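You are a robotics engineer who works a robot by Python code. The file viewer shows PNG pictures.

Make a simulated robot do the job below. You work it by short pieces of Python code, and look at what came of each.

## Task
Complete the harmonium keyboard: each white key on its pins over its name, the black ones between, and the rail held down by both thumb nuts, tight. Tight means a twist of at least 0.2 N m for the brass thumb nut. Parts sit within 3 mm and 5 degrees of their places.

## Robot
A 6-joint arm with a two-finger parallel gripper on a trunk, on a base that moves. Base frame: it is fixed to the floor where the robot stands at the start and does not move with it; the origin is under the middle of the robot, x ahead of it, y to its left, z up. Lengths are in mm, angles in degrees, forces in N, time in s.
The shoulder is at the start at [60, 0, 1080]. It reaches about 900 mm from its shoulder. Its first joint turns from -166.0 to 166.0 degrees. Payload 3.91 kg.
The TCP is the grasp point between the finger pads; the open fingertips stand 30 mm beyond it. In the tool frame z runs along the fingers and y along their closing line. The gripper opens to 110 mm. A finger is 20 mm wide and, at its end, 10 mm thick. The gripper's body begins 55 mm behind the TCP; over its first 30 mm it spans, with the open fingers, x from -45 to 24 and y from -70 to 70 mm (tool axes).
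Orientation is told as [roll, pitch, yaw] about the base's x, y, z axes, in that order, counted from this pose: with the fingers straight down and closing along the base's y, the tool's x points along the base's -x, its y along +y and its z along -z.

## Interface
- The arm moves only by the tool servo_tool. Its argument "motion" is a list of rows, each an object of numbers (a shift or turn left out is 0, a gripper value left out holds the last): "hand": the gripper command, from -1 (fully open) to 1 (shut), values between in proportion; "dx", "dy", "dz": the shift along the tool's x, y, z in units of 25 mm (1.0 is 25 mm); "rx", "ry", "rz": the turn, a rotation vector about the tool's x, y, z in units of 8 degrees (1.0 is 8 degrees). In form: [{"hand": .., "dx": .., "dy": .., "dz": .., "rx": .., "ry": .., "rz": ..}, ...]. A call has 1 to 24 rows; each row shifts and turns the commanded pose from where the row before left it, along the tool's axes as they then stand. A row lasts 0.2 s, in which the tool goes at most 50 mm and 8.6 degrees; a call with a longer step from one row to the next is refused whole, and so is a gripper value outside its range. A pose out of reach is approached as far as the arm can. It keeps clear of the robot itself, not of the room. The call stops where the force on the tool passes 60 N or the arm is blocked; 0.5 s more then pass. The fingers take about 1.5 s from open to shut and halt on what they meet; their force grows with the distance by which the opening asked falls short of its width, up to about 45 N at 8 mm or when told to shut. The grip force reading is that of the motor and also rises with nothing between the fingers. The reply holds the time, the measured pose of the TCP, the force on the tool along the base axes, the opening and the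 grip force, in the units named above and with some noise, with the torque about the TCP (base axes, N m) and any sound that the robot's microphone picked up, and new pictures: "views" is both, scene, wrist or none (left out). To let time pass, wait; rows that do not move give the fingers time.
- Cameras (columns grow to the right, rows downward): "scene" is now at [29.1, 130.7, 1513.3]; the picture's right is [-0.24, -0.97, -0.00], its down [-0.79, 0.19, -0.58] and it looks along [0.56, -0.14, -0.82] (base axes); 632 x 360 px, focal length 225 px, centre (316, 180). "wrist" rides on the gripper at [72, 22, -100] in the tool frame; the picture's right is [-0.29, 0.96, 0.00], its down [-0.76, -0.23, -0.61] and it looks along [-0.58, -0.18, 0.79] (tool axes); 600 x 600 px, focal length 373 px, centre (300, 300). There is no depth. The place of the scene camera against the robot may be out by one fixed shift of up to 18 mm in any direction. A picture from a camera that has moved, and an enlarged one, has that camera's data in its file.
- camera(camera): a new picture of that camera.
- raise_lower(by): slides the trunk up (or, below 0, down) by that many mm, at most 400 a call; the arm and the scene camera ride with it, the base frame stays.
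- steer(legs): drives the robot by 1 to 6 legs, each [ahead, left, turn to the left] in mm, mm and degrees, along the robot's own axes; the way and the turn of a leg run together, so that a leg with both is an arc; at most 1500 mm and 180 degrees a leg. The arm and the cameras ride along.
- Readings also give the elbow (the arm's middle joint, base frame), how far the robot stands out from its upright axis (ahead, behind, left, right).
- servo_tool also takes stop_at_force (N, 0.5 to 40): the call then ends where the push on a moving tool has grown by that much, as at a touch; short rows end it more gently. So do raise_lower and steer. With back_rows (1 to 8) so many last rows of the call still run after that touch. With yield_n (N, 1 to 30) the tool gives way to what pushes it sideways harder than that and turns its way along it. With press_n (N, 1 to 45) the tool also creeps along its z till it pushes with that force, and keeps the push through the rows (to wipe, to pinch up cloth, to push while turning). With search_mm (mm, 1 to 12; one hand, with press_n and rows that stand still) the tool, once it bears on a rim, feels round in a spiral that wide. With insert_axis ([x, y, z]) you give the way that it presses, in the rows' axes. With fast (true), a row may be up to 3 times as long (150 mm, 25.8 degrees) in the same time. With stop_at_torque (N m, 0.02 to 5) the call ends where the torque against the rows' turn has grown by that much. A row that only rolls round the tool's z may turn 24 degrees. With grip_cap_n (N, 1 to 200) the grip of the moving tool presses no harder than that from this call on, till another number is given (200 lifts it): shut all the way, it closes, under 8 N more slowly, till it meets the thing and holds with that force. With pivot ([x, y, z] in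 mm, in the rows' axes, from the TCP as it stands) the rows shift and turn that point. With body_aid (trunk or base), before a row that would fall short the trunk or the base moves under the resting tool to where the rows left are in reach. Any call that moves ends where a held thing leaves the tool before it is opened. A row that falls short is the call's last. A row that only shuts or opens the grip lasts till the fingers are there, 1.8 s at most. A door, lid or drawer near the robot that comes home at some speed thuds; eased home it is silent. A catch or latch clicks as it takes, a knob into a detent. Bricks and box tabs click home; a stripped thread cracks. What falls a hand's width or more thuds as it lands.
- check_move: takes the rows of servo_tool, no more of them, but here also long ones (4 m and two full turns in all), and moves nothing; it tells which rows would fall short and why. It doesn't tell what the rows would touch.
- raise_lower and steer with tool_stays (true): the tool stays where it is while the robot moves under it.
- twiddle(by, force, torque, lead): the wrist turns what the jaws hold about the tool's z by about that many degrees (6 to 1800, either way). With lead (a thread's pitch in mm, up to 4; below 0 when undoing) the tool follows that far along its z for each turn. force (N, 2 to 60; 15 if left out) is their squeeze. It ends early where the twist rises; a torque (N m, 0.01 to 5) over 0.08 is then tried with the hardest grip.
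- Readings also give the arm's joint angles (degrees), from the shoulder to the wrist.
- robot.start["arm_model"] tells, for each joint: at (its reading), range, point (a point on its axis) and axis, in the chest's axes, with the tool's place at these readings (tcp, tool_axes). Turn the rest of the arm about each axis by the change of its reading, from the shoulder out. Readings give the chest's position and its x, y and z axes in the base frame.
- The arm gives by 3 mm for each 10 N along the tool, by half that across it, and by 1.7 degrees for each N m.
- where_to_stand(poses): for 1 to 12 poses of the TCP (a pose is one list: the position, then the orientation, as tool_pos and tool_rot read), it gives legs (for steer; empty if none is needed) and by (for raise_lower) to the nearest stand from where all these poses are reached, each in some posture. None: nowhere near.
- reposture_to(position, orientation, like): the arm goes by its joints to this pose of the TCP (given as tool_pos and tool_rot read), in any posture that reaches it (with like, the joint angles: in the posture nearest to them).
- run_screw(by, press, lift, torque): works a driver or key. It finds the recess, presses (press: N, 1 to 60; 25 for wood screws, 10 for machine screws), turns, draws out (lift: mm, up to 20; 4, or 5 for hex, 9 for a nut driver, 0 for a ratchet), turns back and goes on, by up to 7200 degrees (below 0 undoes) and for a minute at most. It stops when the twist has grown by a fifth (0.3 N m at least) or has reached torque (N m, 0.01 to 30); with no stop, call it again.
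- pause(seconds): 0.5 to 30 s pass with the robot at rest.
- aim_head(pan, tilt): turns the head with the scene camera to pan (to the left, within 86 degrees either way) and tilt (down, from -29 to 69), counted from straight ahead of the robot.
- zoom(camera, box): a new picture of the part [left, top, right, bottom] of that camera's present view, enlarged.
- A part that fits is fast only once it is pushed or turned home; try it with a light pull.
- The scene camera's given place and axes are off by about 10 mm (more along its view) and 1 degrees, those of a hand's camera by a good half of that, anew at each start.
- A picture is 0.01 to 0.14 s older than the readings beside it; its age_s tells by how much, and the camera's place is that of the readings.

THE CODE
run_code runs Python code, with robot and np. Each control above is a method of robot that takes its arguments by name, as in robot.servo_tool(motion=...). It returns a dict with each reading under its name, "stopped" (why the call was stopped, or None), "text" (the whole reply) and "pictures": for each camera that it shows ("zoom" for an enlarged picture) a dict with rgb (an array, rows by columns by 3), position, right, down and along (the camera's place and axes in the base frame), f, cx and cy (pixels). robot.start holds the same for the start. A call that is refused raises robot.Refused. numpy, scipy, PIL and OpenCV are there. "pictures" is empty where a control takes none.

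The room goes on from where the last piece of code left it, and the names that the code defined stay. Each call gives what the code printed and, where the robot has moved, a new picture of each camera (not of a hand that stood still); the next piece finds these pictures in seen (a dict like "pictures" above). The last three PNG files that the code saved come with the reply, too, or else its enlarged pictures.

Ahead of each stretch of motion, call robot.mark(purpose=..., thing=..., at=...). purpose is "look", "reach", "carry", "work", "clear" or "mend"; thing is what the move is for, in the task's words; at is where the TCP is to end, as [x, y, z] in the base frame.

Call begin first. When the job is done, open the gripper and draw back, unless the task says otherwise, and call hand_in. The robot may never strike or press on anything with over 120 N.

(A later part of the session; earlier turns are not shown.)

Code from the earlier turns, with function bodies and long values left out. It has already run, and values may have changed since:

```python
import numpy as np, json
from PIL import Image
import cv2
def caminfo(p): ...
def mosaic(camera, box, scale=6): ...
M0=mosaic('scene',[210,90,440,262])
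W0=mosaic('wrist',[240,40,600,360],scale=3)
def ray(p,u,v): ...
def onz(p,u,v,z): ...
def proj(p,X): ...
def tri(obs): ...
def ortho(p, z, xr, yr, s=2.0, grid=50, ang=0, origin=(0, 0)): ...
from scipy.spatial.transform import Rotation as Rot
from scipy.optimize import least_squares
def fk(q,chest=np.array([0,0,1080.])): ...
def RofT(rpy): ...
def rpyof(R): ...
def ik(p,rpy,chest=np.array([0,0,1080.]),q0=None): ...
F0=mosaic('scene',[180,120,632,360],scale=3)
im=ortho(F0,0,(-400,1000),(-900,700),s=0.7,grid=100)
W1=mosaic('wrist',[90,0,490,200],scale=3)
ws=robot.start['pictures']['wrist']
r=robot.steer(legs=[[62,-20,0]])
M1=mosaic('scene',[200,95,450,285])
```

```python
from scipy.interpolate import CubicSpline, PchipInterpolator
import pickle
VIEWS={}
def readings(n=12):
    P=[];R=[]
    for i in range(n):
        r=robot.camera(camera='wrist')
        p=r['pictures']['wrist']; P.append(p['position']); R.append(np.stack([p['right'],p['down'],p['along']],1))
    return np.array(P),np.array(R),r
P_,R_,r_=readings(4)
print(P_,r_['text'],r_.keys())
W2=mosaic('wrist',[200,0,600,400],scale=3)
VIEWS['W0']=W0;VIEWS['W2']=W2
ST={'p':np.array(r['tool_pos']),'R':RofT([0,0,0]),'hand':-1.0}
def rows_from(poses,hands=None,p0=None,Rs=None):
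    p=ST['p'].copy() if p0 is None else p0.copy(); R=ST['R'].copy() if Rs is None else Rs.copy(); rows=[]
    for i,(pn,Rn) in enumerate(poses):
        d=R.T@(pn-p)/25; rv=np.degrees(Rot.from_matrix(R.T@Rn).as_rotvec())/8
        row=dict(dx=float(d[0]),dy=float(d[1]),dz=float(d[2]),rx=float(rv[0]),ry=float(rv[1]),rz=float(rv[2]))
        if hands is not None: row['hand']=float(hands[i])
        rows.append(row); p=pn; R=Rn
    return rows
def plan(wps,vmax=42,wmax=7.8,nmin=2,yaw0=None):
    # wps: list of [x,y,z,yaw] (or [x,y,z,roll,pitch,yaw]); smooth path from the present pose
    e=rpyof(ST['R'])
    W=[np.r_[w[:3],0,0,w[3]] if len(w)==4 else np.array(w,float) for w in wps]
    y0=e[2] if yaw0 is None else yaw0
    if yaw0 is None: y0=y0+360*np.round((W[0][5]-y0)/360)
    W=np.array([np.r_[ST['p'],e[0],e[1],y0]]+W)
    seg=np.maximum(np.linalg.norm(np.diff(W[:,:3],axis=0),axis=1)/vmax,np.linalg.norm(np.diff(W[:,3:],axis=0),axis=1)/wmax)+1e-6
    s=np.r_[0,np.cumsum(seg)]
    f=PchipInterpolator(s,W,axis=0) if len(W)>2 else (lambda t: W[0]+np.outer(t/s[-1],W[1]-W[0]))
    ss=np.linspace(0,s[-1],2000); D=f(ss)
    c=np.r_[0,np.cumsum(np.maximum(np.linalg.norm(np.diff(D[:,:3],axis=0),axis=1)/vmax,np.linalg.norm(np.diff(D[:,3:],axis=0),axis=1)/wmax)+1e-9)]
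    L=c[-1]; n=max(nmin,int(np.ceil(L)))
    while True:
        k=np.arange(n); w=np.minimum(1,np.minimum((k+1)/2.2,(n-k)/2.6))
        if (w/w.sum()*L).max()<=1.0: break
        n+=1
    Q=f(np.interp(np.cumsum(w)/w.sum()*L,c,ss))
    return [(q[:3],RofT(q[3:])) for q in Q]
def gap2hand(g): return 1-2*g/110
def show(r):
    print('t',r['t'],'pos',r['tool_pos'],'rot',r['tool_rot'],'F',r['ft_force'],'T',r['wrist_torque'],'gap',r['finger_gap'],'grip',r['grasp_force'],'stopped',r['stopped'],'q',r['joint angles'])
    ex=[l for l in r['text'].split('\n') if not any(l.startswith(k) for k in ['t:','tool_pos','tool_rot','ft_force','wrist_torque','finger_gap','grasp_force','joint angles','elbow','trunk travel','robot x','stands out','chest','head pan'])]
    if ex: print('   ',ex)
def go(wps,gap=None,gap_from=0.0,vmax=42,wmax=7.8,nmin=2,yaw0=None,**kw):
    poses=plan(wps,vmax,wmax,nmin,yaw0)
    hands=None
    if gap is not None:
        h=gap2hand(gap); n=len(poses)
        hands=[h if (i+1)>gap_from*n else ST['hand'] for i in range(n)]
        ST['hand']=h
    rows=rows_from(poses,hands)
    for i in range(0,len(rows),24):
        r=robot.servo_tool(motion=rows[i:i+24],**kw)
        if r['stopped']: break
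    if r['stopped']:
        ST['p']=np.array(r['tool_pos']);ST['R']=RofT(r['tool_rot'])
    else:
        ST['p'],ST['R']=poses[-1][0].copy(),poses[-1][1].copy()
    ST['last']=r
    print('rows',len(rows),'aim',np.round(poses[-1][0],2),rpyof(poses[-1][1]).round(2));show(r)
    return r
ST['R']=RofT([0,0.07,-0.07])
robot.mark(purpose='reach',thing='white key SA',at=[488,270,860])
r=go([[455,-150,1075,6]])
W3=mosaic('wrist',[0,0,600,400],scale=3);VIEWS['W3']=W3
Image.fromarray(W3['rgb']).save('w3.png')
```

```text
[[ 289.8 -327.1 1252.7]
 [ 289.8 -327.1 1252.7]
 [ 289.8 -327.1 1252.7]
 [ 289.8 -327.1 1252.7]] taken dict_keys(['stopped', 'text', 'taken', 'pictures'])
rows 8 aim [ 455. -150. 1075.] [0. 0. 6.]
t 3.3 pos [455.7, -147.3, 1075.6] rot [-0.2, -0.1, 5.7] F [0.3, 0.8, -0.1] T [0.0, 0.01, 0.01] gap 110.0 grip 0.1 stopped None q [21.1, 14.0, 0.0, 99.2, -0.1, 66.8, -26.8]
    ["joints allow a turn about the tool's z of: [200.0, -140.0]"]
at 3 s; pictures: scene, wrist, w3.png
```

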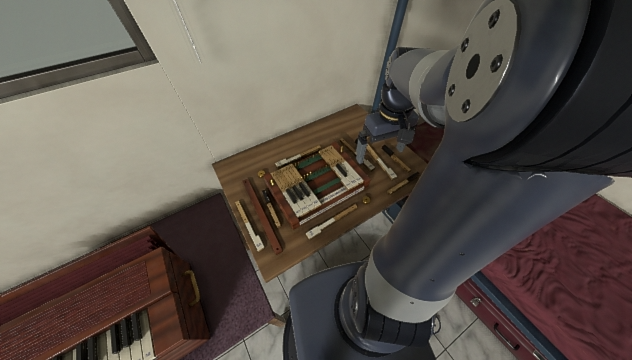

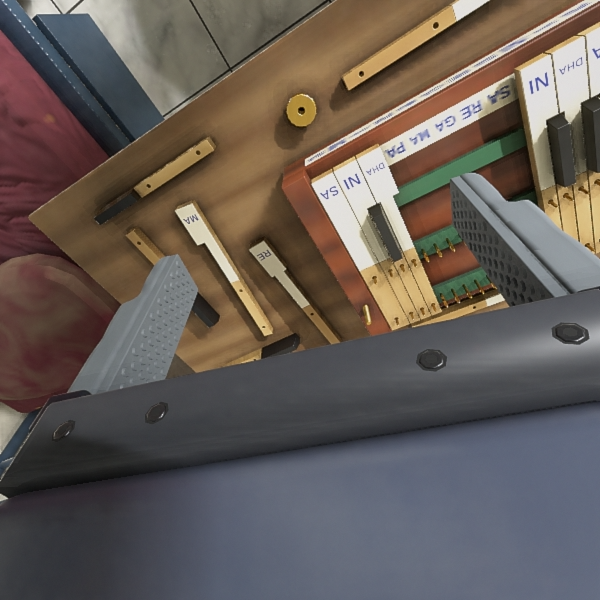

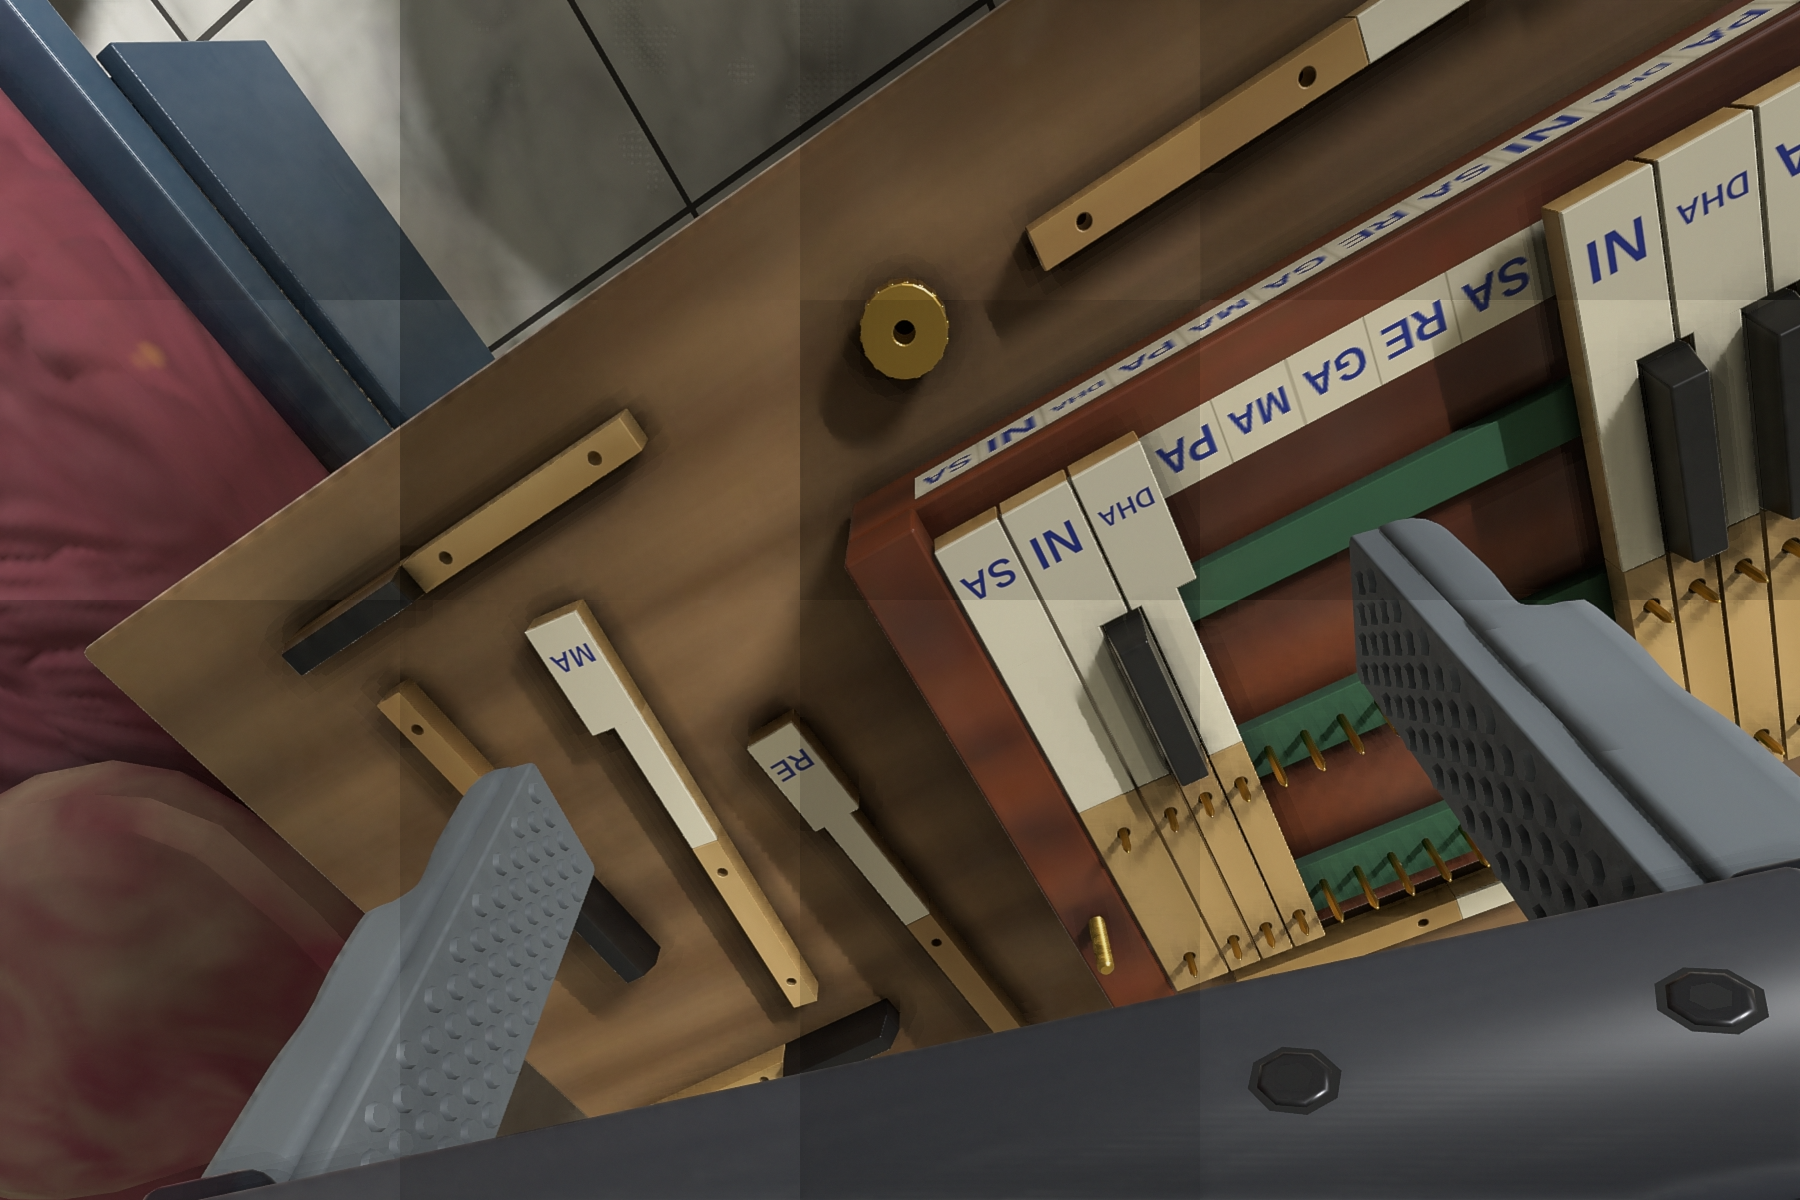

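```python
print(ST['last']['text'])
print(caminfo(W3))
for i in range(3):
    r=robot.pause(seconds=0.5); show(r)
    print(fk(r['joint angles'],np.array(r['chest position']))[0].round(1),r['chest position'],r['chest axes'],r['robot x, y, heading'])
    print(caminfo(robot.camera(camera='wrist')['pictures']['wrist']))
```

```text
t: 3.3
tool_pos: [455.7, -147.3, 1075.6]
tool_rot: [-0.2, -0.1, 5.7]
ft_force: [0.3, 0.8, -0.1]
wrist_torque: [0.0, 0.01, 0.01]
finger_gap: 110.0
grasp_force: 0.1
joint angles: [21.1, 14.0, 0.0, 99.2, -0.1, 66.8, -26.8]
elbow: [176.0, -42.1, 1441.7]
joints allow a turn about the tool's z of: [200.0, -140.0]
trunk travel left (down, up): [-520.0, 70.0]
robot x, y, heading: [64.8, -18.7, -0.1]
stands out: [444.0, 296.0, 296.0, 296.0]
chest position: [62.7, -20.5, 1080.8]
chest axes: [[1.0, 0.0, -0.0004], [0.0, 1.0, -0.0002], [0.0004, 0.0002, 1.0]]
head pan, tilt: [-13.8, 54.7]
{'position': array([ 381.2, -133.5, 1175.2]), 'right': array([ 0.1935,  0.9811, -0.003 ]), 'down': array([ 0.7795, -0.1519,  0.6077]), 'along': array([ 0.5958, -0.1198, -0.7941]), 'f': 1120.1999999999998, 'cx': 900.0, 'cy': 900.0, 'age_s': 0.028}
t 3.8 pos [453.9, -148.7, 1074.8] rot [0.0, -0.1, 6.2] F [0.6, 0.4, -0.5] T [-0.01, -0.01, 0.01] gap 110.0 grip 0.0 stopped None q [21.3, 14.0, 0.0, 99.3, -0.1, 66.6, -27.5]
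    ['mean force: [-0.46, -0.05, 0.16]']
[ 454.1 -149.9 1076. ] [62.7, -20.5, 1080.8] [[1.0, 0.0, -0.0004], [0.0, 1.0, -0.0002], [0.0004, 0.0002, 1.0]] [64.8, -18.7, -0.1]
{'position': array([ 379.6, -134.7, 1174.7]), 'right': array([ 0.1853,  0.9827, -0.0013]), 'down': array([ 0.7802, -0.1463,  0.6083]), 'along': array([ 0.5976, -0.1137, -0.7937]), 'f': 373.4, 'cx': 300.0, 'cy': 300.0, 'age_s': 0.038}
t 4.3 pos [453.9, -148.7, 1074.8] rot [0.0, -0.1, 6.2] F [-0.8, -0.1, -1.0] T [0.0, 0.02, -0.02] gap 110.0 grip 0.0 stopped None q [21.3, 14.0, 0.0, 99.3, -0.1, 66.7, -27.5]
    ['mean force: [0.12, -0.32, 0.38]']
[ 453.8 -149.8 1076. ] [62.7, -20.5, 1080.8] [[1.0, 0.0, -0.0003], [0.0, 1.0, -0.0002], [0.0003, 0.0002, 1.0]] [64.8, -18.7, -0.1]
{'position': array([ 379.6, -134.7, 1174.7]), 'right': array([ 0.1858,  0.9826, -0.0013]), 'down': array([ 0.7801, -0.1467,  0.6082]), 'along': array([ 0.5974, -0.114 , -0.7938]), 'f': 373.4, 'cx': 300.0, 'cy': 300.0, 'age_s': 0.047}
t 4.8 pos [453.9, -148.7, 1074.8] rot [0.0, -0.1, 6.2] F [-1.0, 0.4, -0.3] T [0.01, 0.0, 0.01] gap 110.0 grip 0.0 stopped None q [21.3, 14.0, 0.0, 99.3, -0.1, 66.7, -27.5]
    ['mean force: [0.1, 0.05, 0.15]']
[ 453.8 -149.8 1076. ] [62.7, -20.5, 1080.8] [[1.0, 0.0, -0.0003], [0.0, 1.0, -0.0002], [0.0003, 0.0002, 1.0]] [64.8, -18.7, -0.1]
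{'position': array([ 379.6, -134.6, 1174.7]), 'right': array([ 0.1859,  0.9826, -0.0013]), 'down': array([ 0.7801, -0.1467,  0.6082]), 'along': array([ 0.5974, -0.114 , -0.7938]), 'f': 373.4, 'cx': 300.0, 'cy': 300.0, 'age_s': 0.057}
at 5 s; pictures: scene, wrist
```

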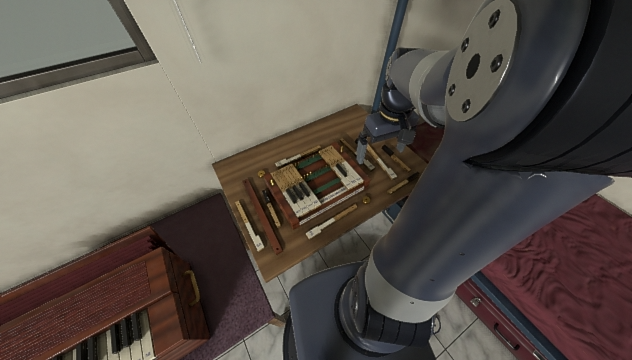

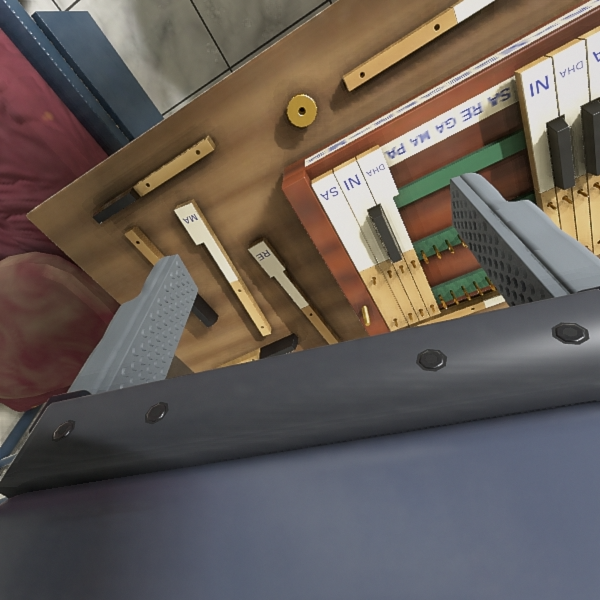

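```python
def snap(name,box=[0,0,600,400],scale=3,settle=True,save=True):
    if settle:
        r=robot.pause(seconds=0.5); ST['last']=r
        print('rest',r['tool_pos'],r['tool_rot'],'gap',r['finger_gap'],'err',(np.array(r['tool_pos'])-ST['p']).round(2),[l for l in r['text'].split('\n') if l.startswith('mean')])
    V=mosaic('wrist',box,scale); V['tp']=np.array(ST['last']['tool_pos']);V['tr']=np.array(ST['last']['tool_rot']);V['gap']=ST['last']['finger_gap']
    VIEWS[name]=V
    if save: Image.fromarray(V['rgb']).save(name+'.png')
    return V
ST['last']=r
W3=snap('W3',settle=False,save=False)
r=go([[510,10,990,14]])
W4=snap('W4')
```

```text
rows 6 aim [510.  10. 990.] [ 0.  0. 14.]
t 7.0 pos [509.9, 10.9, 990.4] rot [0.0, 0.0, 14.1] F [-0.9, -0.1, -0.3] T [0.02, 0.01, 0.0] gap 110.0 grip 0.0 stopped None q [-4.5, 26.5, 0.0, 99.9, 0.0, 53.6, -9.5]
    ["joints allow a turn about the tool's z of: [180.0, -160.0]"]
rest [509.9, 10.8, 990.3] [0.0, 0.0, 14.1] gap 110.0 err [-0.1  0.8  0.3] ['mean force: [0.0, -0.48, -0.09]']
at 8 s; pictures: scene, wrist, W4.png
```

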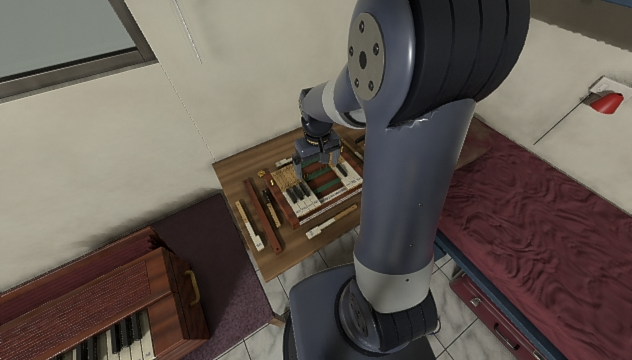

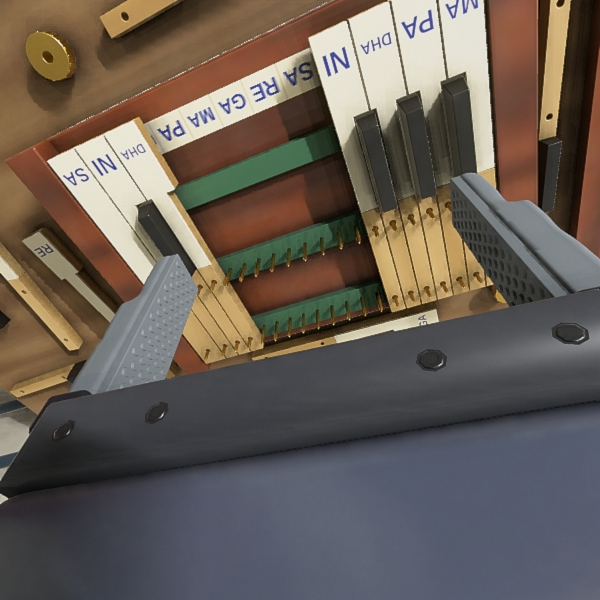

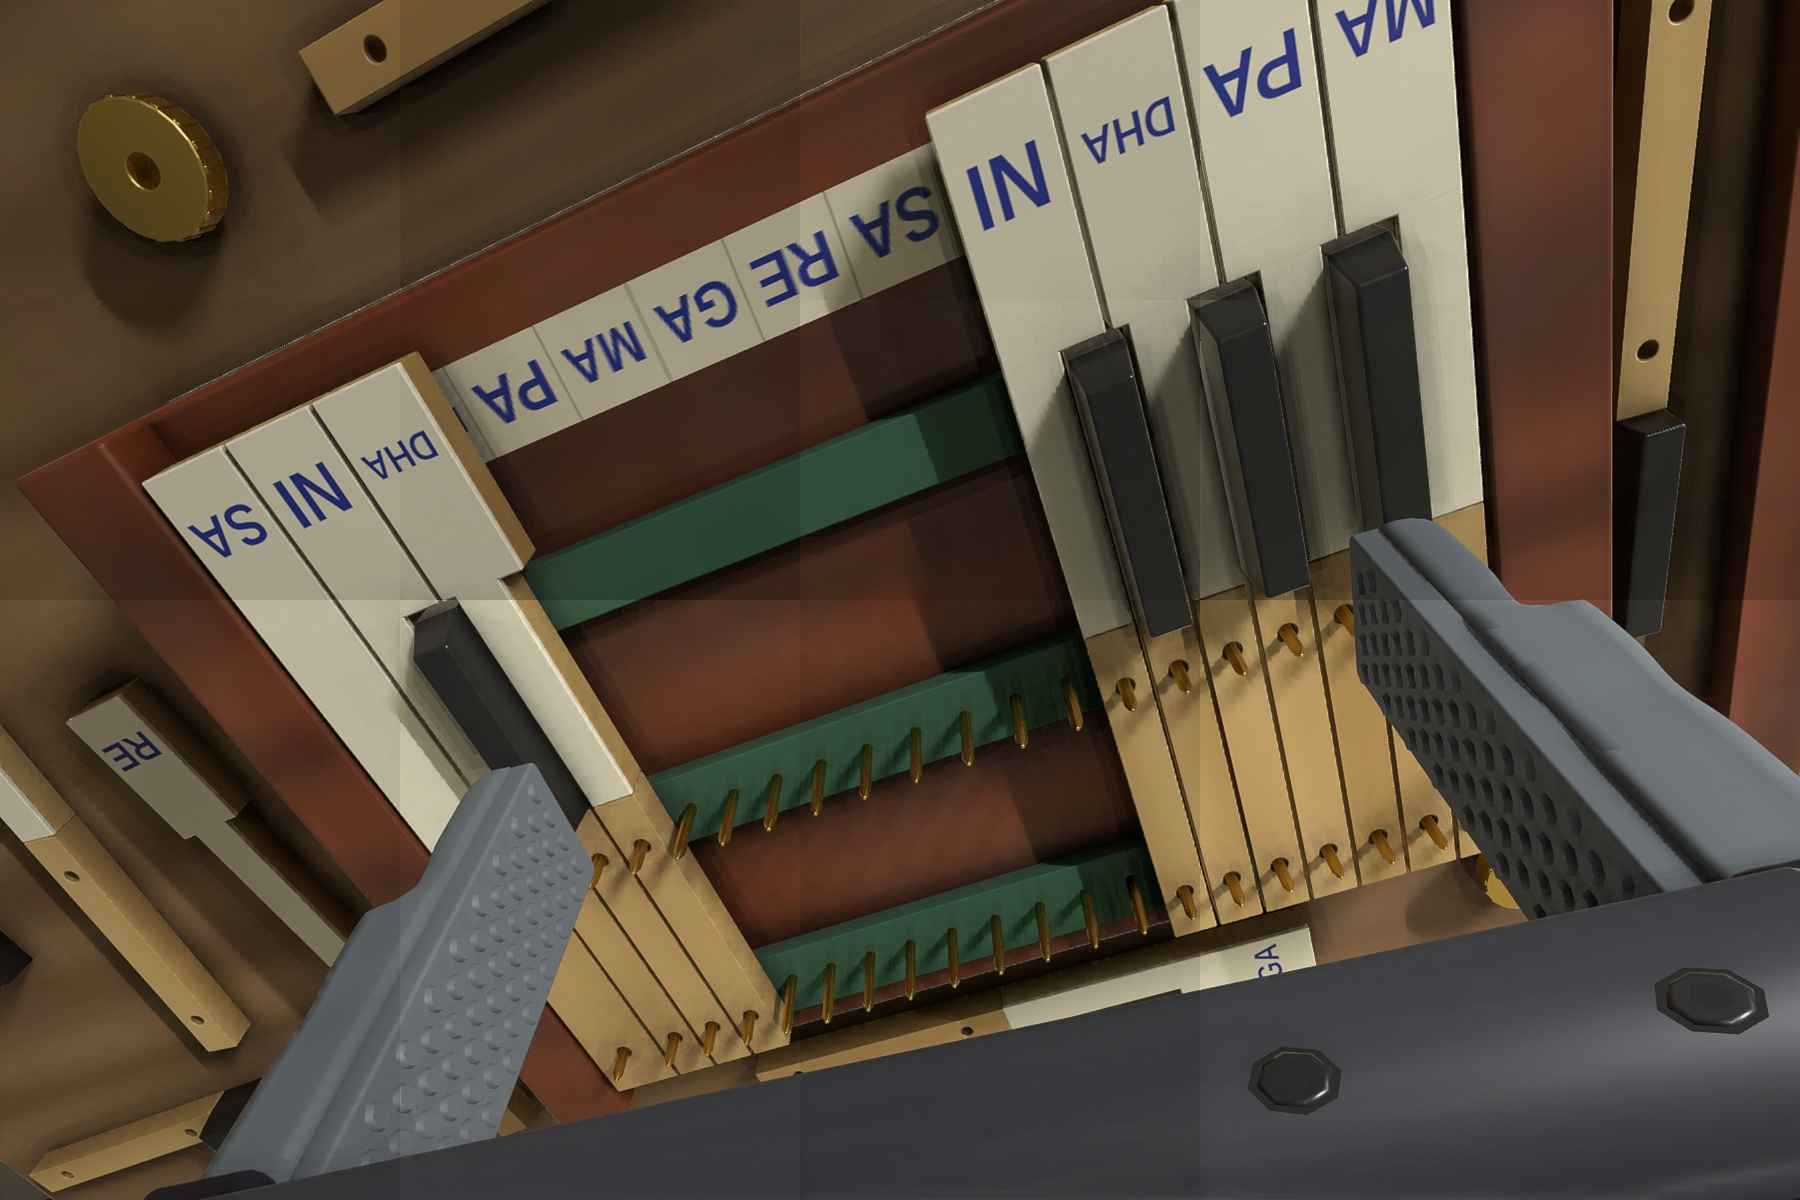

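```python
W4z=snap('W4z',box=[190,190,500,370],scale=6,settle=False)
S4=mosaic('scene',[240,110,400,250]);VIEWS['S4']=S4;S4['tp']=W4['tp'];S4['tr']=W4['tr']
Image.fromarray(S4['rgb']).save('s4.png')
```

```text
at 8 s; pictures: W4z.png, s4.png
```

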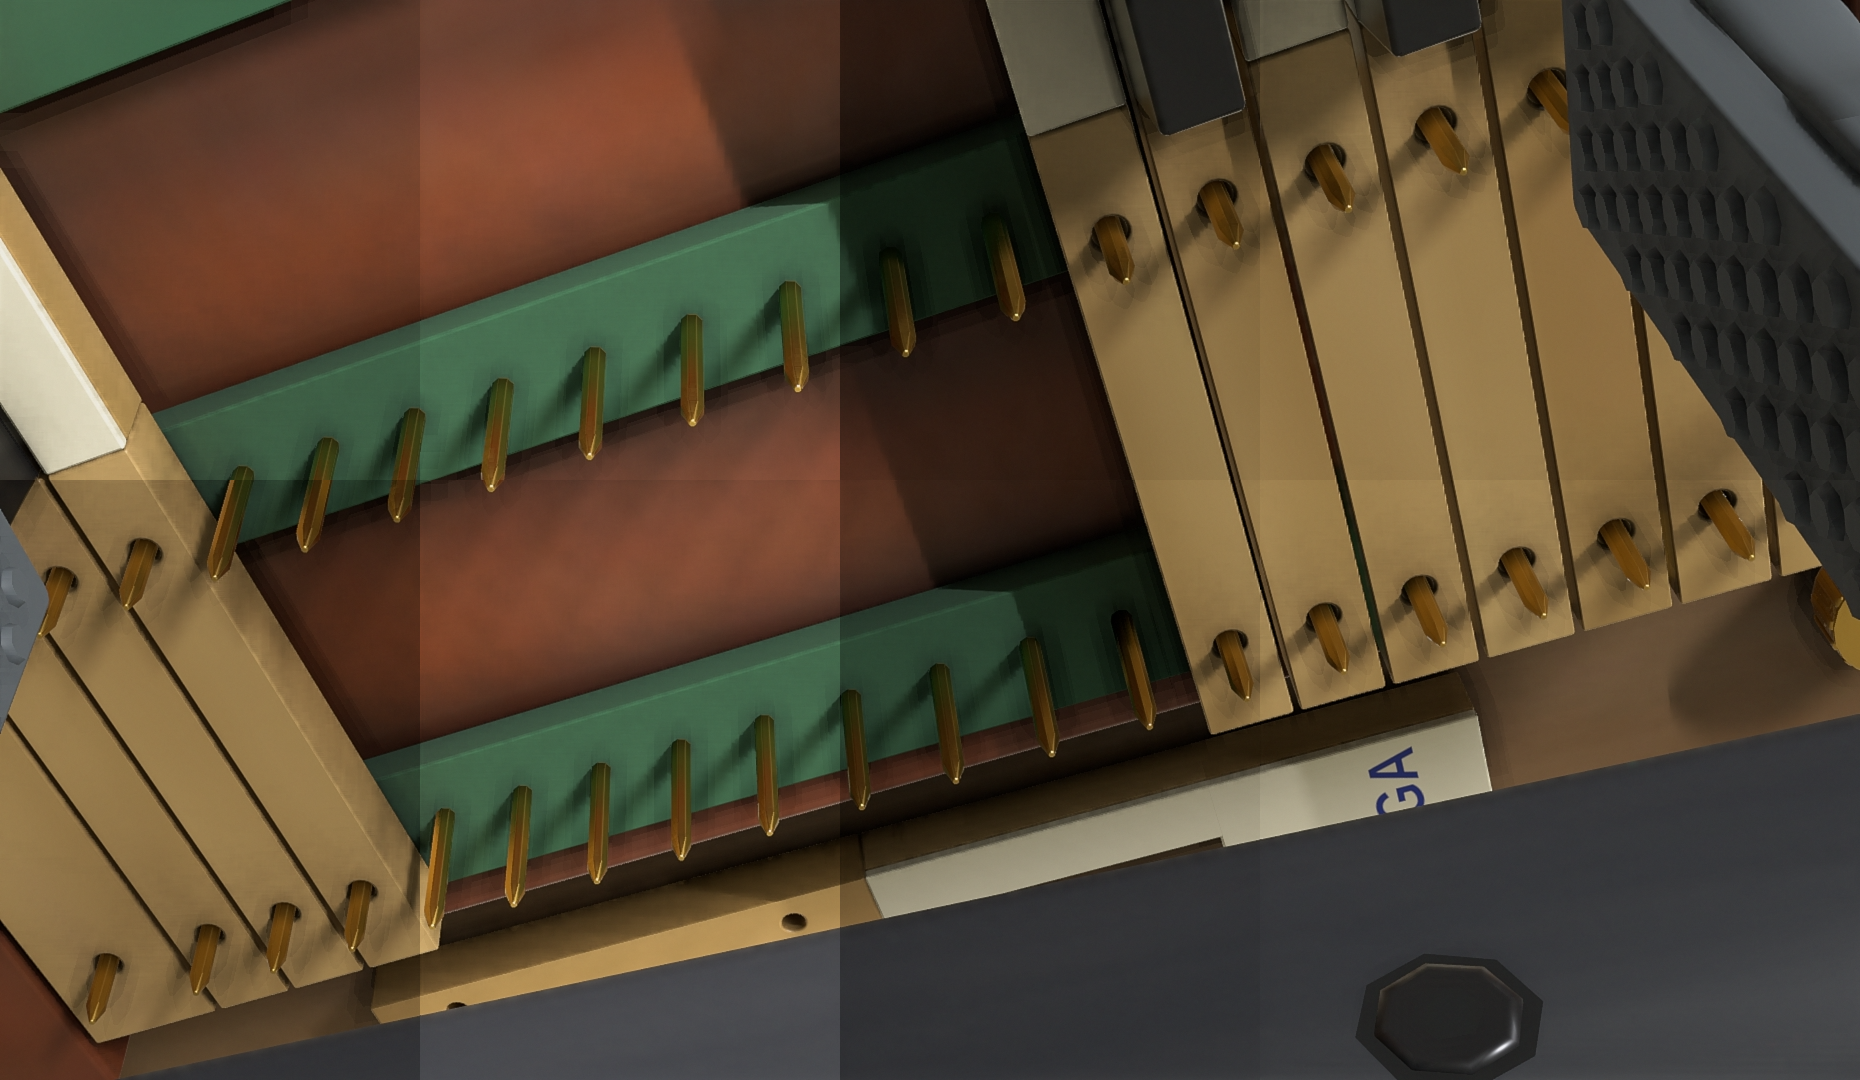

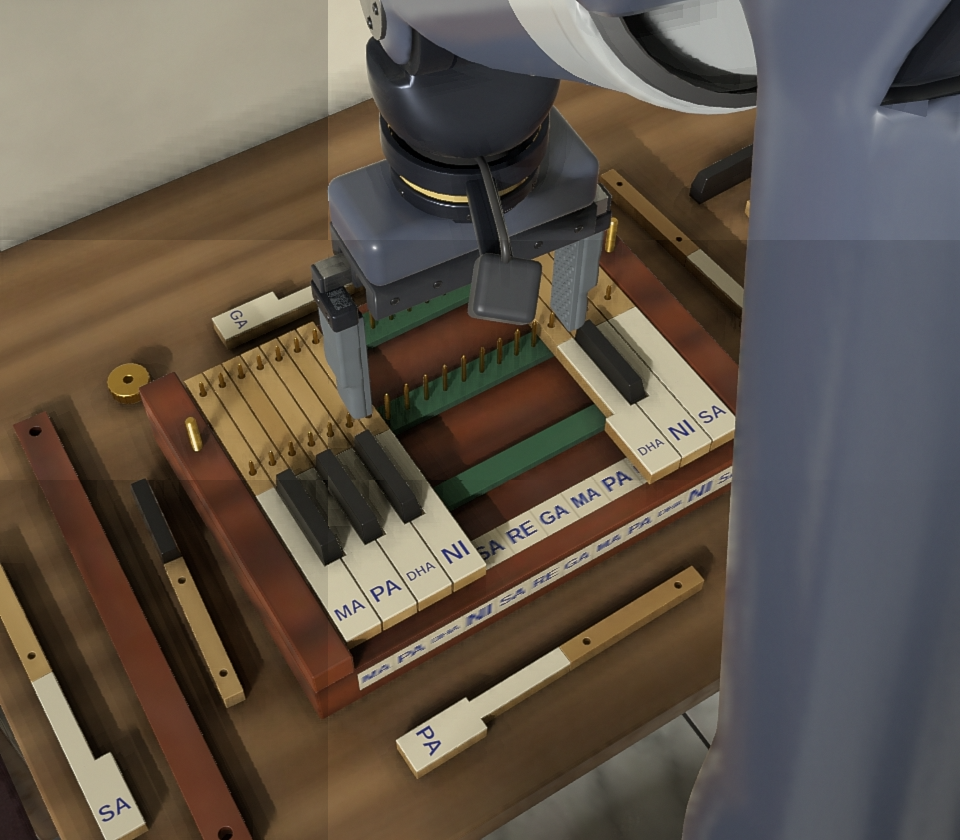

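```python
from scipy import ndimage as ndi
VIEWS['M0']=M0;VIEWS['M1']=M1
OBS={ 'M0':dict(B4h2=(1078,513),B4h1=(1153,469),B3h2=(1169,394),B3h1=(1099,335),MAh1=(989,325),MAh2=(939,267),PAh2=(855,609),PAh1=(768,660),REh1=(857,292),REh2=(800,241),GAh1=(571,313),GAh2=(649,279),SAh1=(240,674),SAh2=(199,594),B1h1=(382,605),B1h2=(423,689),B2h1=(948,207),B2h2=(1012,176),N2=(933,565),N1=(329,421),Rf=(426,834),Rb=(240,468)),
'M1':dict(SAh2=(229,658),SAh1=(270,746),B1h1=(420,670),B1h2=(462,763),Rf=(464,923),Rb=(274,521),N1=(368,469),N2=(997,627),PAh1=(825,732),PAh2=(917,675),GAh1=(620,352),GAh2=(701,316),REh1=(918,328),REh2=(858,274),MAh1=(1056,366),MAh2=(1004,302),B3h1=(1170,373),B3h2=(1242,437),B4h1=(1227,522),B4h2=(1150,570),B2h1=(1012,238),B2h2=(1078,204)),
'W0':dict(B4h2=(465,539),B4h1=(336,617),B3h2=(283,739),B3h1=(350,821),MAh1=(496,824),PAh2=(866,350),PAh1=(1048,242)),
'W3':dict(PAh2=(1086,224),PAh1=(1310,77),N2=(906,332),B4h2=(595,456),B4h1=(445,554),B3h2=(415,726),MAh1=(720,870),MAh2=(788,979),REh1=(933,942),GAh1=(1421,924)),
'W4':dict(PAh2=(375,48),N2=(143,171),MAh1=(72,876),MAh2=(197,1020),B1h1=(1648,350),B1h2=(1681,9),GAh1=(966,1031),B2h2=(68,1174),B2h1=(191,1133))}
def gray(V):
    if 'g' not in V: V['g']=np.log(V['rgb'].astype(np.float32).mean(2)+12)
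    return V['g']
def sample(V,P):
    uv=proj(V,P)-0.5
    return ndi.map_coordinates(gray(V),[uv[...,1],uv[...,0]],order=1,mode='nearest')
def find_circle(V,X,r,rng=2.0,dr=0.35,sign=1,step=0.1):
    a=np.linspace(0,2*np.pi,48,endpoint=False); e=np.stack([np.cos(a),np.sin(a),0*a],1)
    X=np.array(X,float)
    for (rg,st) in [(rng,max(step,rng/15)),(0.3,0.03)]:
        g=np.arange(-rg,rg+1e-6,st); G=np.stack(np.meshgrid(g,g,indexing='ij')+(np.zeros((len(g),len(g))),),-1).reshape(-1,3)
        C=X+G
        d=sign*(sample(V,C[:,None]+e*(r+dr))-sample(V,C[:,None]+e*(r-dr)))
        s=(np.sign(d)*np.sqrt(np.abs(d))).mean(1) if sign else None
        X=C[np.argmax(s)]
    return X,float(s.max())
for vn,ln in [('W4','PAh2'),('W4','B1h1'),('W3','PAh1'),('W4','N2')]:
    V=VIEWS[vn];X=onz(V,*OBS[vn][ln],835)
    print(vn,ln,[(r,round(find_circle(V,X,r)[1],3)) for r in np.arange(1.7,3.3,0.15).round(2)])
```

```text
W4 PAh2 [(np.float64(1.7), 0.982), (np.float64(1.85), 1.046), (np.float64(2.0), 1.011), (np.float64(2.15), 0.92), (np.float64(2.3), 0.714), (np.float64(2.45), 0.501), (np.float64(2.6), 0.435), (np.float64(2.75), 0.386), (np.float64(2.9), 0.348), (np.float64(3.05), 0.326), (np.float64(3.2), 0.301)]
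W4 B1h1 [(np.float64(1.7), 1.025), (np.float64(1.85), 1.169), (np.float64(2.0), 1.184), (np.float64(2.15), 1.068), (np.float64(2.3), 0.845), (np.float64(2.45), 0.583), (np.float64(2.6), 0.498), (np.float64(2.75), 0.436), (np.float64(2.9), 0.383), (np.float64(3.05), 0.343), (np.float64(3.2), 0.313)]
W3 PAh1 [(np.float64(1.7), 0.865), (np.float64(1.85), 1.079), (np.float64(2.0), 1.171), (np.float64(2.15), 1.135), (np.float64(2.3), 0.957), (np.float64(2.45), 0.659), (np.float64(2.6), 0.485), (np.float64(2.75), 0.408), (np.float64(2.9), 0.366), (np.float64(3.05), 0.349), (np.float64(3.2), 0.329)]
W4 N2 [(np.float64(1.7), 0.565), (np.float64(1.85), 0.582), (np.float64(2.0), 0.558), (np.float64(2.15), 0.547), (np.float64(2.3), 0.563), (np.float64(2.45), 0.591), (np.float64(2.6), 0.617), (np.float64(2.75), 0.769), (np.float64(2.9), 0.799), (np.float64(3.05), 0.769), (np.float64(3.2), 0.63)]
at 8 s; pictures: none, as the robot has not moved
```

```python
def Rc(V): 
    R=np.stack([V['right'],V['down'],V['along']],1); return Rot.from_matrix(R).as_matrix()
CAL={'w':np.zeros(6),'s':np.zeros(6)}; DV={}
def kind(n): return 's' if n[0] in 'MS' else 'w'
def camof(n,cal=None,dv=None):
    V=VIEWS[n]; c=CAL[kind(n)] if cal is None else cal
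    R=Rc(V); p=V['position']+R@c[:3]; R=R@Rot.from_rotvec(np.radians(c[3:])).as_matrix()
    d=DV.get(V.get('grp',n)) if dv is None else dv
    if d is not None:
        Q=Rot.from_rotvec(np.radians(d[3:])).as_matrix(); p=p+d[:3]; R=Q@R
    o=dict(position=p,right=R[:,0],down=R[:,1],along=R[:,2],f=V['f'],cx=V['cx'],cy=V['cy'],rgb=V['rgb'])
    o['g']=gray(V)
    return o
def rad(ln): return 2.8 if ln[0]=='N' else (3.4 if ln in('Rf','Rb') else 2.0)
LM={}
def refine_obs(vn,ln,z=None,rng=1.5):
    C=camof(vn); z=LM[ln][2] if (z is None and ln in LM) else (835 if z is None else z)
    X=onz(C,*OBS[vn][ln],z); X2,s=find_circle(C,X,rad(ln),rng=rng,dr=0.35 if kind(vn)=='w' else 0.6)
    OBS[vn][ln]=tuple(proj(C,X2)); return s
for vn in OBS:
    for ln in OBS[vn]: refine_obs(vn,ln)
VIEWS['W4z']['grp']='W4'
def BA(extra=None,verbose=True,sig_s=0.8):
    names=sorted({l for v in OBS for l in OBS[v]})
    cnt={l:sum(l in OBS[v] for v in OBS) for l in names}
    names=[l for l in names if len({VIEWS[v].get('grp',v) for v in OBS if l in OBS[v]})>=2]
    for l in names:
        if l not in LM: LM[l]=tri([(camof(v),*OBS[v][l]) for v in OBS if l in OBS[v]])[0]
    grps=sorted({VIEWS[v].get('grp',v) for v in OBS})
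    li={l:i for i,l in enumerate(names)}; gi={g:i for i,g in enumerate(grps)}
    x0=np.r_[CAL['w'],CAL['s'],np.concatenate([DV.get(g,np.zeros(6)) for g in grps]),np.concatenate([LM[l] for l in names])]
    data={v:([li[l] for l in OBS[v] if l in li],np.array([OBS[v][l] for l in OBS[v] if l in li])) for v in OBS}
    def f(x,parts=False):
        cw,cs=x[:6],x[6:12]; dv=x[12:12+6*len(grps)].reshape(-1,6); X=x[12+6*len(grps):].reshape(-1,3)
        res=[cw[:3]/5,cw[3:]/0.7,cs[:3]/12,cs[3:]/1.2,(dv[:,:3]/0.35).ravel(),(dv[:,3:]/0.06).ravel()]; pr={}
        for v in OBS:
            idx,uv=data[v]
            if not idx: continue
            C=camof(v,cw if kind(v)=='w' else cs,dv[gi[VIEWS[v].get('grp',v)]])
            e=proj(C,X[idx])-uv; pr[v]=e
            sg=sig_s if kind(v)=='s' else 0.8*VIEWS[v]['f']/1120
            res.append((e/sg).ravel())
        L={l:X[i] for l,i in li.items()}
        kz=[L[l][2] for l in L if l[-2:] in('h1','h2') and l[:2] in('SA','RE','GA','MA','PA','B1','B2','B3','B4')]
        res.append((np.array(kz)-np.mean(kz))/0.3)
        ds=[np.linalg.norm(L[l]-L[l[:-1]+'2']) for l in L if l.endswith('h1') and l[:-1]+'2' in L]
        res.append((np.array(ds)-np.mean(ds))/0.1)
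        if extra: res.append(extra(L,cw))
        if parts: return pr,np.mean(kz),np.mean(ds)
        return np.concatenate(res)
    s=least_squares(f,x0,loss='soft_l1',f_scale=2.0,x_scale='jac',max_nfev=60); x=s.x
    CAL['w'],CAL['s']=x[:6].copy(),x[6:12].copy()
    for g in grps: DV[g]=x[12+6*gi[g]:18+6*gi[g]].copy()
    for l in names: LM[l]=x[12+6*len(grps):].reshape(-1,3)[li[l]].copy()
    pr,kz,ds=f(x,True)
    cov=np.linalg.pinv(s.jac.T@s.jac); sd=np.sqrt(np.diag(cov))
    print('cal w',CAL['w'].round(2),'sd',sd[:6].round(2));print('cal s',CAL['s'].round(2),'keytop z',round(kz,2),'hole dist',round(ds,2))
    if verbose:
        for v in pr: print(v,len(pr[v]),'rms px',np.sqrt((pr[v]**2).mean()).round(2),'max',np.abs(pr[v]).max().round(2),'dv',DV[VIEWS[v].get('grp',v)].round(2))
BA()
for l in sorted(LM): print(l,LM[l].round(1))
```

```text
cal w [ 0.35  0.12 -2.66 -0.38  0.02 -0.5 ] sd [4.38 4.38 4.87 0.11 0.14 0.17]
cal s [-3.46  3.3  15.8  -0.14 -0.62 -0.48] keytop z 808.0 hole dist 64.97
M0 22 rms px 0.13 max 0.51 dv [ 0.02 -0.04 -0.   -0.01 -0.   -0.  ]
M1 22 rms px 0.1 max 0.21 dv [-0.01  0.04 -0.01  0.01  0.    0.  ]
W0 7 rms px 0.05 max 0.09 dv [-0.09  0.08 -0.05  0.02  0.03  0.01]
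W3 10 rms px 0.14 max 0.25 dv [ 0.21 -0.12  0.19 -0.02 -0.06  0.01]
W4 9 rms px 0.12 max 0.24 dv [-0.11  0.04 -0.13  0.    0.02 -0.02]
B1h1 [498.6 185.9 808. ]
B1h2 [435.7 169.9 808. ]
B2h1 [ 756.3 -273.5  808. ]
B2h2 [ 779.5 -334.2  808. ]
B3h1 [ 609.8 -330.8  808. ]
B3h2 [ 548.5 -352.5  808. ]
B4h1 [ 488.7 -313.4  808. ]
B4h2 [ 467.  -252.2  808. ]
GAh1 [713.2  26.  808. ]
GAh2 [733.4 -35.8 808. ]
MAh1 [ 633.7 -258.5  808. ]
MAh2 [ 697.3 -245.3  808. ]
N1 [650.3 203.  809.8]
N2 [ 449.  -147.6  810.1]
PAh1 [408.6 -31.1 808. ]
PAh2 [430.6 -92.2 808. ]
REh1 [ 686.8 -178.3  808. ]
REh2 [ 747. -154.  808.]
Rb [625.4 263.3 806.8]
Rf [345.9 180.4 808.9]
SAh1 [470.4 272.8 808. ]
SAh2 [532.  293.7 808. ]
at 8 s; pictures: none, as the robot has not moved
```

```python
def toolframe(n):
    # tool pose consistent with the reported camera pose
    V=VIEWS[n]; return None
V=VIEWS['W4']; Rt=RofT(V['tr'])
print('cam in tool',Rt.T@(V['position']-V['tp']),'\n',(Rt.T@Rc(V)).T)
V=VIEWS['W3']; Rt=RofT(V['tr'])
print('cam in tool',Rt.T@(V['position']-V['tp']),'\n',(Rt.T@Rc(V)).T)
# nominal mount
pm=np.array([72.,22,-100]); Rm=Rot.from_matrix(np.array([RofT(VIEWS[n]['tr']).T@Rc(VIEWS[n]) for n in ['W3','W4']])).mean().as_matrix()
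def camtool(V,cal=None):
    c=CAL['w'] if cal is None else cal
    R=Rm@Rot.from_rotvec(np.radians(c[3:])).as_matrix()
    return dict(position=pm+Rm@c[:3],right=R[:,0],down=R[:,1],along=R[:,2],f=V['f'],cx=V['cx'],cy=V['cy'],rgb=V['rgb'],g=gray(V))
Ct=camtool(W4)
for P in [(10,55,30),(-10,55,30),(10,-55,30),(-10,-55,30)]: print(P,proj(Ct,P).round(1))
FA=snap('FA',box=[130,235,230,335],scale=6,settle=False,save=False);FB=snap('FB',box=[425,155,525,255],scale=6,settle=False,save=False)
ims=[]
for V,sg in [(FA,-1),(FB,1)]:
    im=V['rgb'].copy();Ct=camtool(V)
    for P in [(10,55,30),(-10,55,30),(10,55,10),(-10,55,10),(10,65,30),(-10,65,30)]:
        u=proj(Ct,np.array(P)*[1,sg,1]);cv2.drawMarker(im,(int(u[0]),int(u[1])),(255,0,0),0,12,1)
    ims.append(im)
Image.fromarray(np.hstack(ims)).save('f.png')
```

```text
cam in tool [  72.0803466    22.95133186 -101.        ] 
 [[-2.92235732e-01  9.56346314e-01  6.08137390e-05]
 [-7.59610182e-01 -2.32079411e-01 -6.07561946e-01]
 [-5.81025514e-01 -1.77597505e-01  7.94272295e-01]]
cam in tool [  72.16815722   22.04188072 -100.02610948] 
 [[-0.29086859  0.95676131  0.00180406]
 [-0.7607578  -0.23013653 -0.60686468]
 [-0.58020947 -0.17789033  0.79480312]]
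(10, 55, 30) [1310.1  570. ]
(-10, 55, 30) [1320.8  711.5]
(10, -55, 30) [498.7 787.4]
(-10, -55, 30) [564.9 896.9]
at 8 s; pictures: f.png
```

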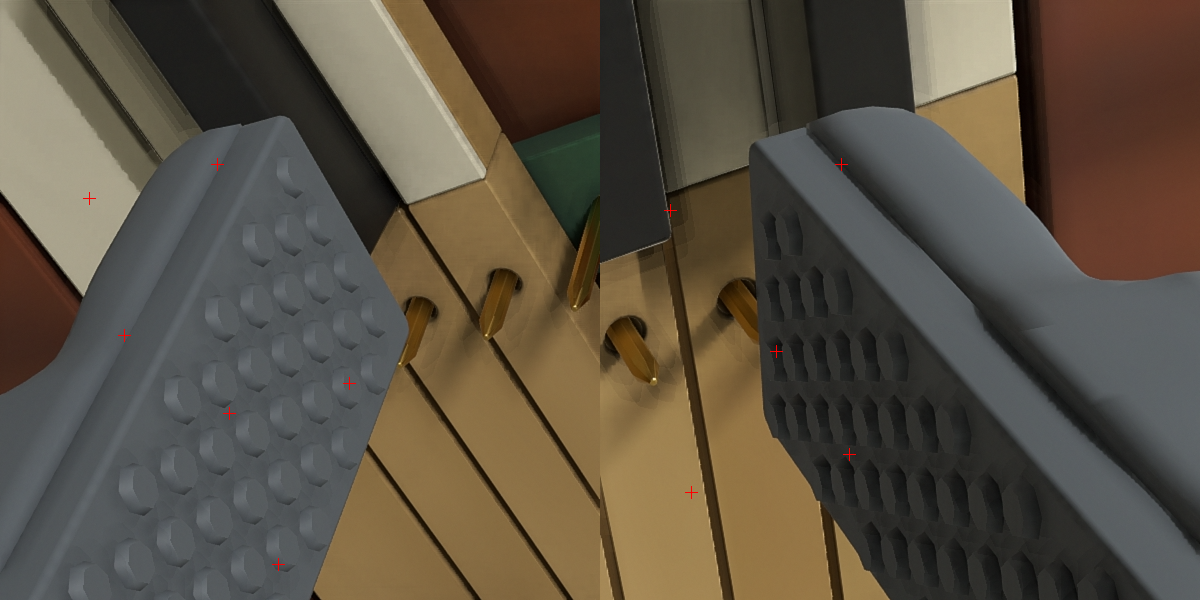

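```python
FOBS=[('FA',(10,-55,30),(287,114)),('FA',(-10,-55,30),(411,331)),('FB',(10,55,30),(150,144)),('FB',(-10,55,30),(164,421))]
def fres(L,cw):
    return np.concatenate([(proj(camtool(VIEWS[n],cw),np.array(P,float))-uv)/5.0 for n,P,uv in FOBS])
BA(extra=fres)
print(fres(None,CAL['w'])*5)
print('cam in tool',camtool(W4)['position'])
for l in sorted(LM): print(l,LM[l].round(1))
```

```text
cal w [-4.25  4.1  -2.5  -0.39 -0.04 -0.36] sd [0.31 0.35 0.47 0.11 0.09 0.1 ]
cal s [-0.42 -1.13 14.85 -0.13 -0.55 -0.35] keytop z 809.47 hole dist 65.14
M0 22 rms px 0.12 max 0.5 dv [-0.   -0.02  0.01 -0.01  0.    0.  ]
M1 22 rms px 0.1 max 0.22 dv [ 0.01  0.01 -0.02  0.01 -0.   -0.  ]
W0 7 rms px 0.07 max 0.14 dv [-0.15  0.13 -0.03  0.03  0.04  0.02]
W3 10 rms px 0.15 max 0.28 dv [ 0.25 -0.12  0.21 -0.03 -0.07  0.01]
W4 9 rms px 0.14 max 0.25 dv [-0.1  -0.   -0.16 -0.01  0.02 -0.02]
[-1.92729888 -4.85552867  2.60889538  1.10462592 -1.22869218 -2.87824477
  0.69698629  8.67484865]
cam in tool [  71.57629028   17.43046545 -104.47599789]
B1h1 [502.4 181.5 809.5]
B1h2 [439.2 165.7 809.5]
B2h1 [ 759.5 -279.7  809.5]
B2h2 [ 782.5 -340.6  809.4]
B3h1 [ 612.4 -336.8  809.5]
B3h2 [ 550.9 -358.3  809.5]
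B4h1 [ 491.1 -319.   809.5]
B4h2 [ 469.4 -257.6  809.5]
GAh1 [717.2  20.7 809.5]
GAh2 [737.2 -41.3 809.4]
MAh1 [ 636.6 -264.3  809.4]
MAh2 [ 700.4 -251.3  809.5]
N1 [654.4 198.3 811.6]
N2 [ 451.7 -152.7  811.5]
PAh1 [411.5 -35.8 809.4]
PAh2 [433.5 -97.1 809.5]
REh1 [ 690.  -184.1  809.5]
REh2 [ 750.5 -159.9  809.5]
Rb [629.5 258.8 808.6]
Rf [349.1 176.4 810.8]
SAh1 [474.4 268.8 809.5]
SAh2 [536.1 289.6 809.5]
at 8 s; pictures: none, as the robot has not moved
```

```python
def keypose(k,back=6.0):
    a,b=LM[k+'h1'],LM[k+'h2'];u=(b-a);u[2]=0;u/=np.linalg.norm(u)
    c=(a+b)/2+u*back
    return c,np.degrees(np.arctan2(u[1],u[0]))
c,yaw=keypose('SA');print(c,yaw)
robot.mark(purpose='reach',thing='white key SA',at=[float(c[0]),float(c[1]),832.5])
r=go([[c[0],205,945,17.5],[c[0],c[1],872,yaw]],gap=40)
W5=snap('W5')
```

```text
[510.94881098 281.08502496 809.4681081 ] 18.5823176458703
rows 9 aim [510.95 281.09 872.  ] [ 0.    0.   18.58]
t 9.8 pos [511.8, 280.2, 870.6] rot [0.0, 0.2, 18.7] F [0.1, 0.1, -0.2] T [-0.02, -0.03, -0.02] gap 39.7 grip 0.1 stopped None q [-37.7, 51.7, 0.0, 81.7, 0.1, 46.6, 18.9]
    ["joints allow a turn about the tool's z of: [150.0, -190.0]"]
rest [511.6, 280.1, 870.8] [0.0, 0.1, 18.7] gap 39.7 err [ 0.65 -0.99 -1.2 ] ['mean force: [0.29, 0.12, 0.44]']
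at 10 s; pictures: scene, wrist, W5.png
```

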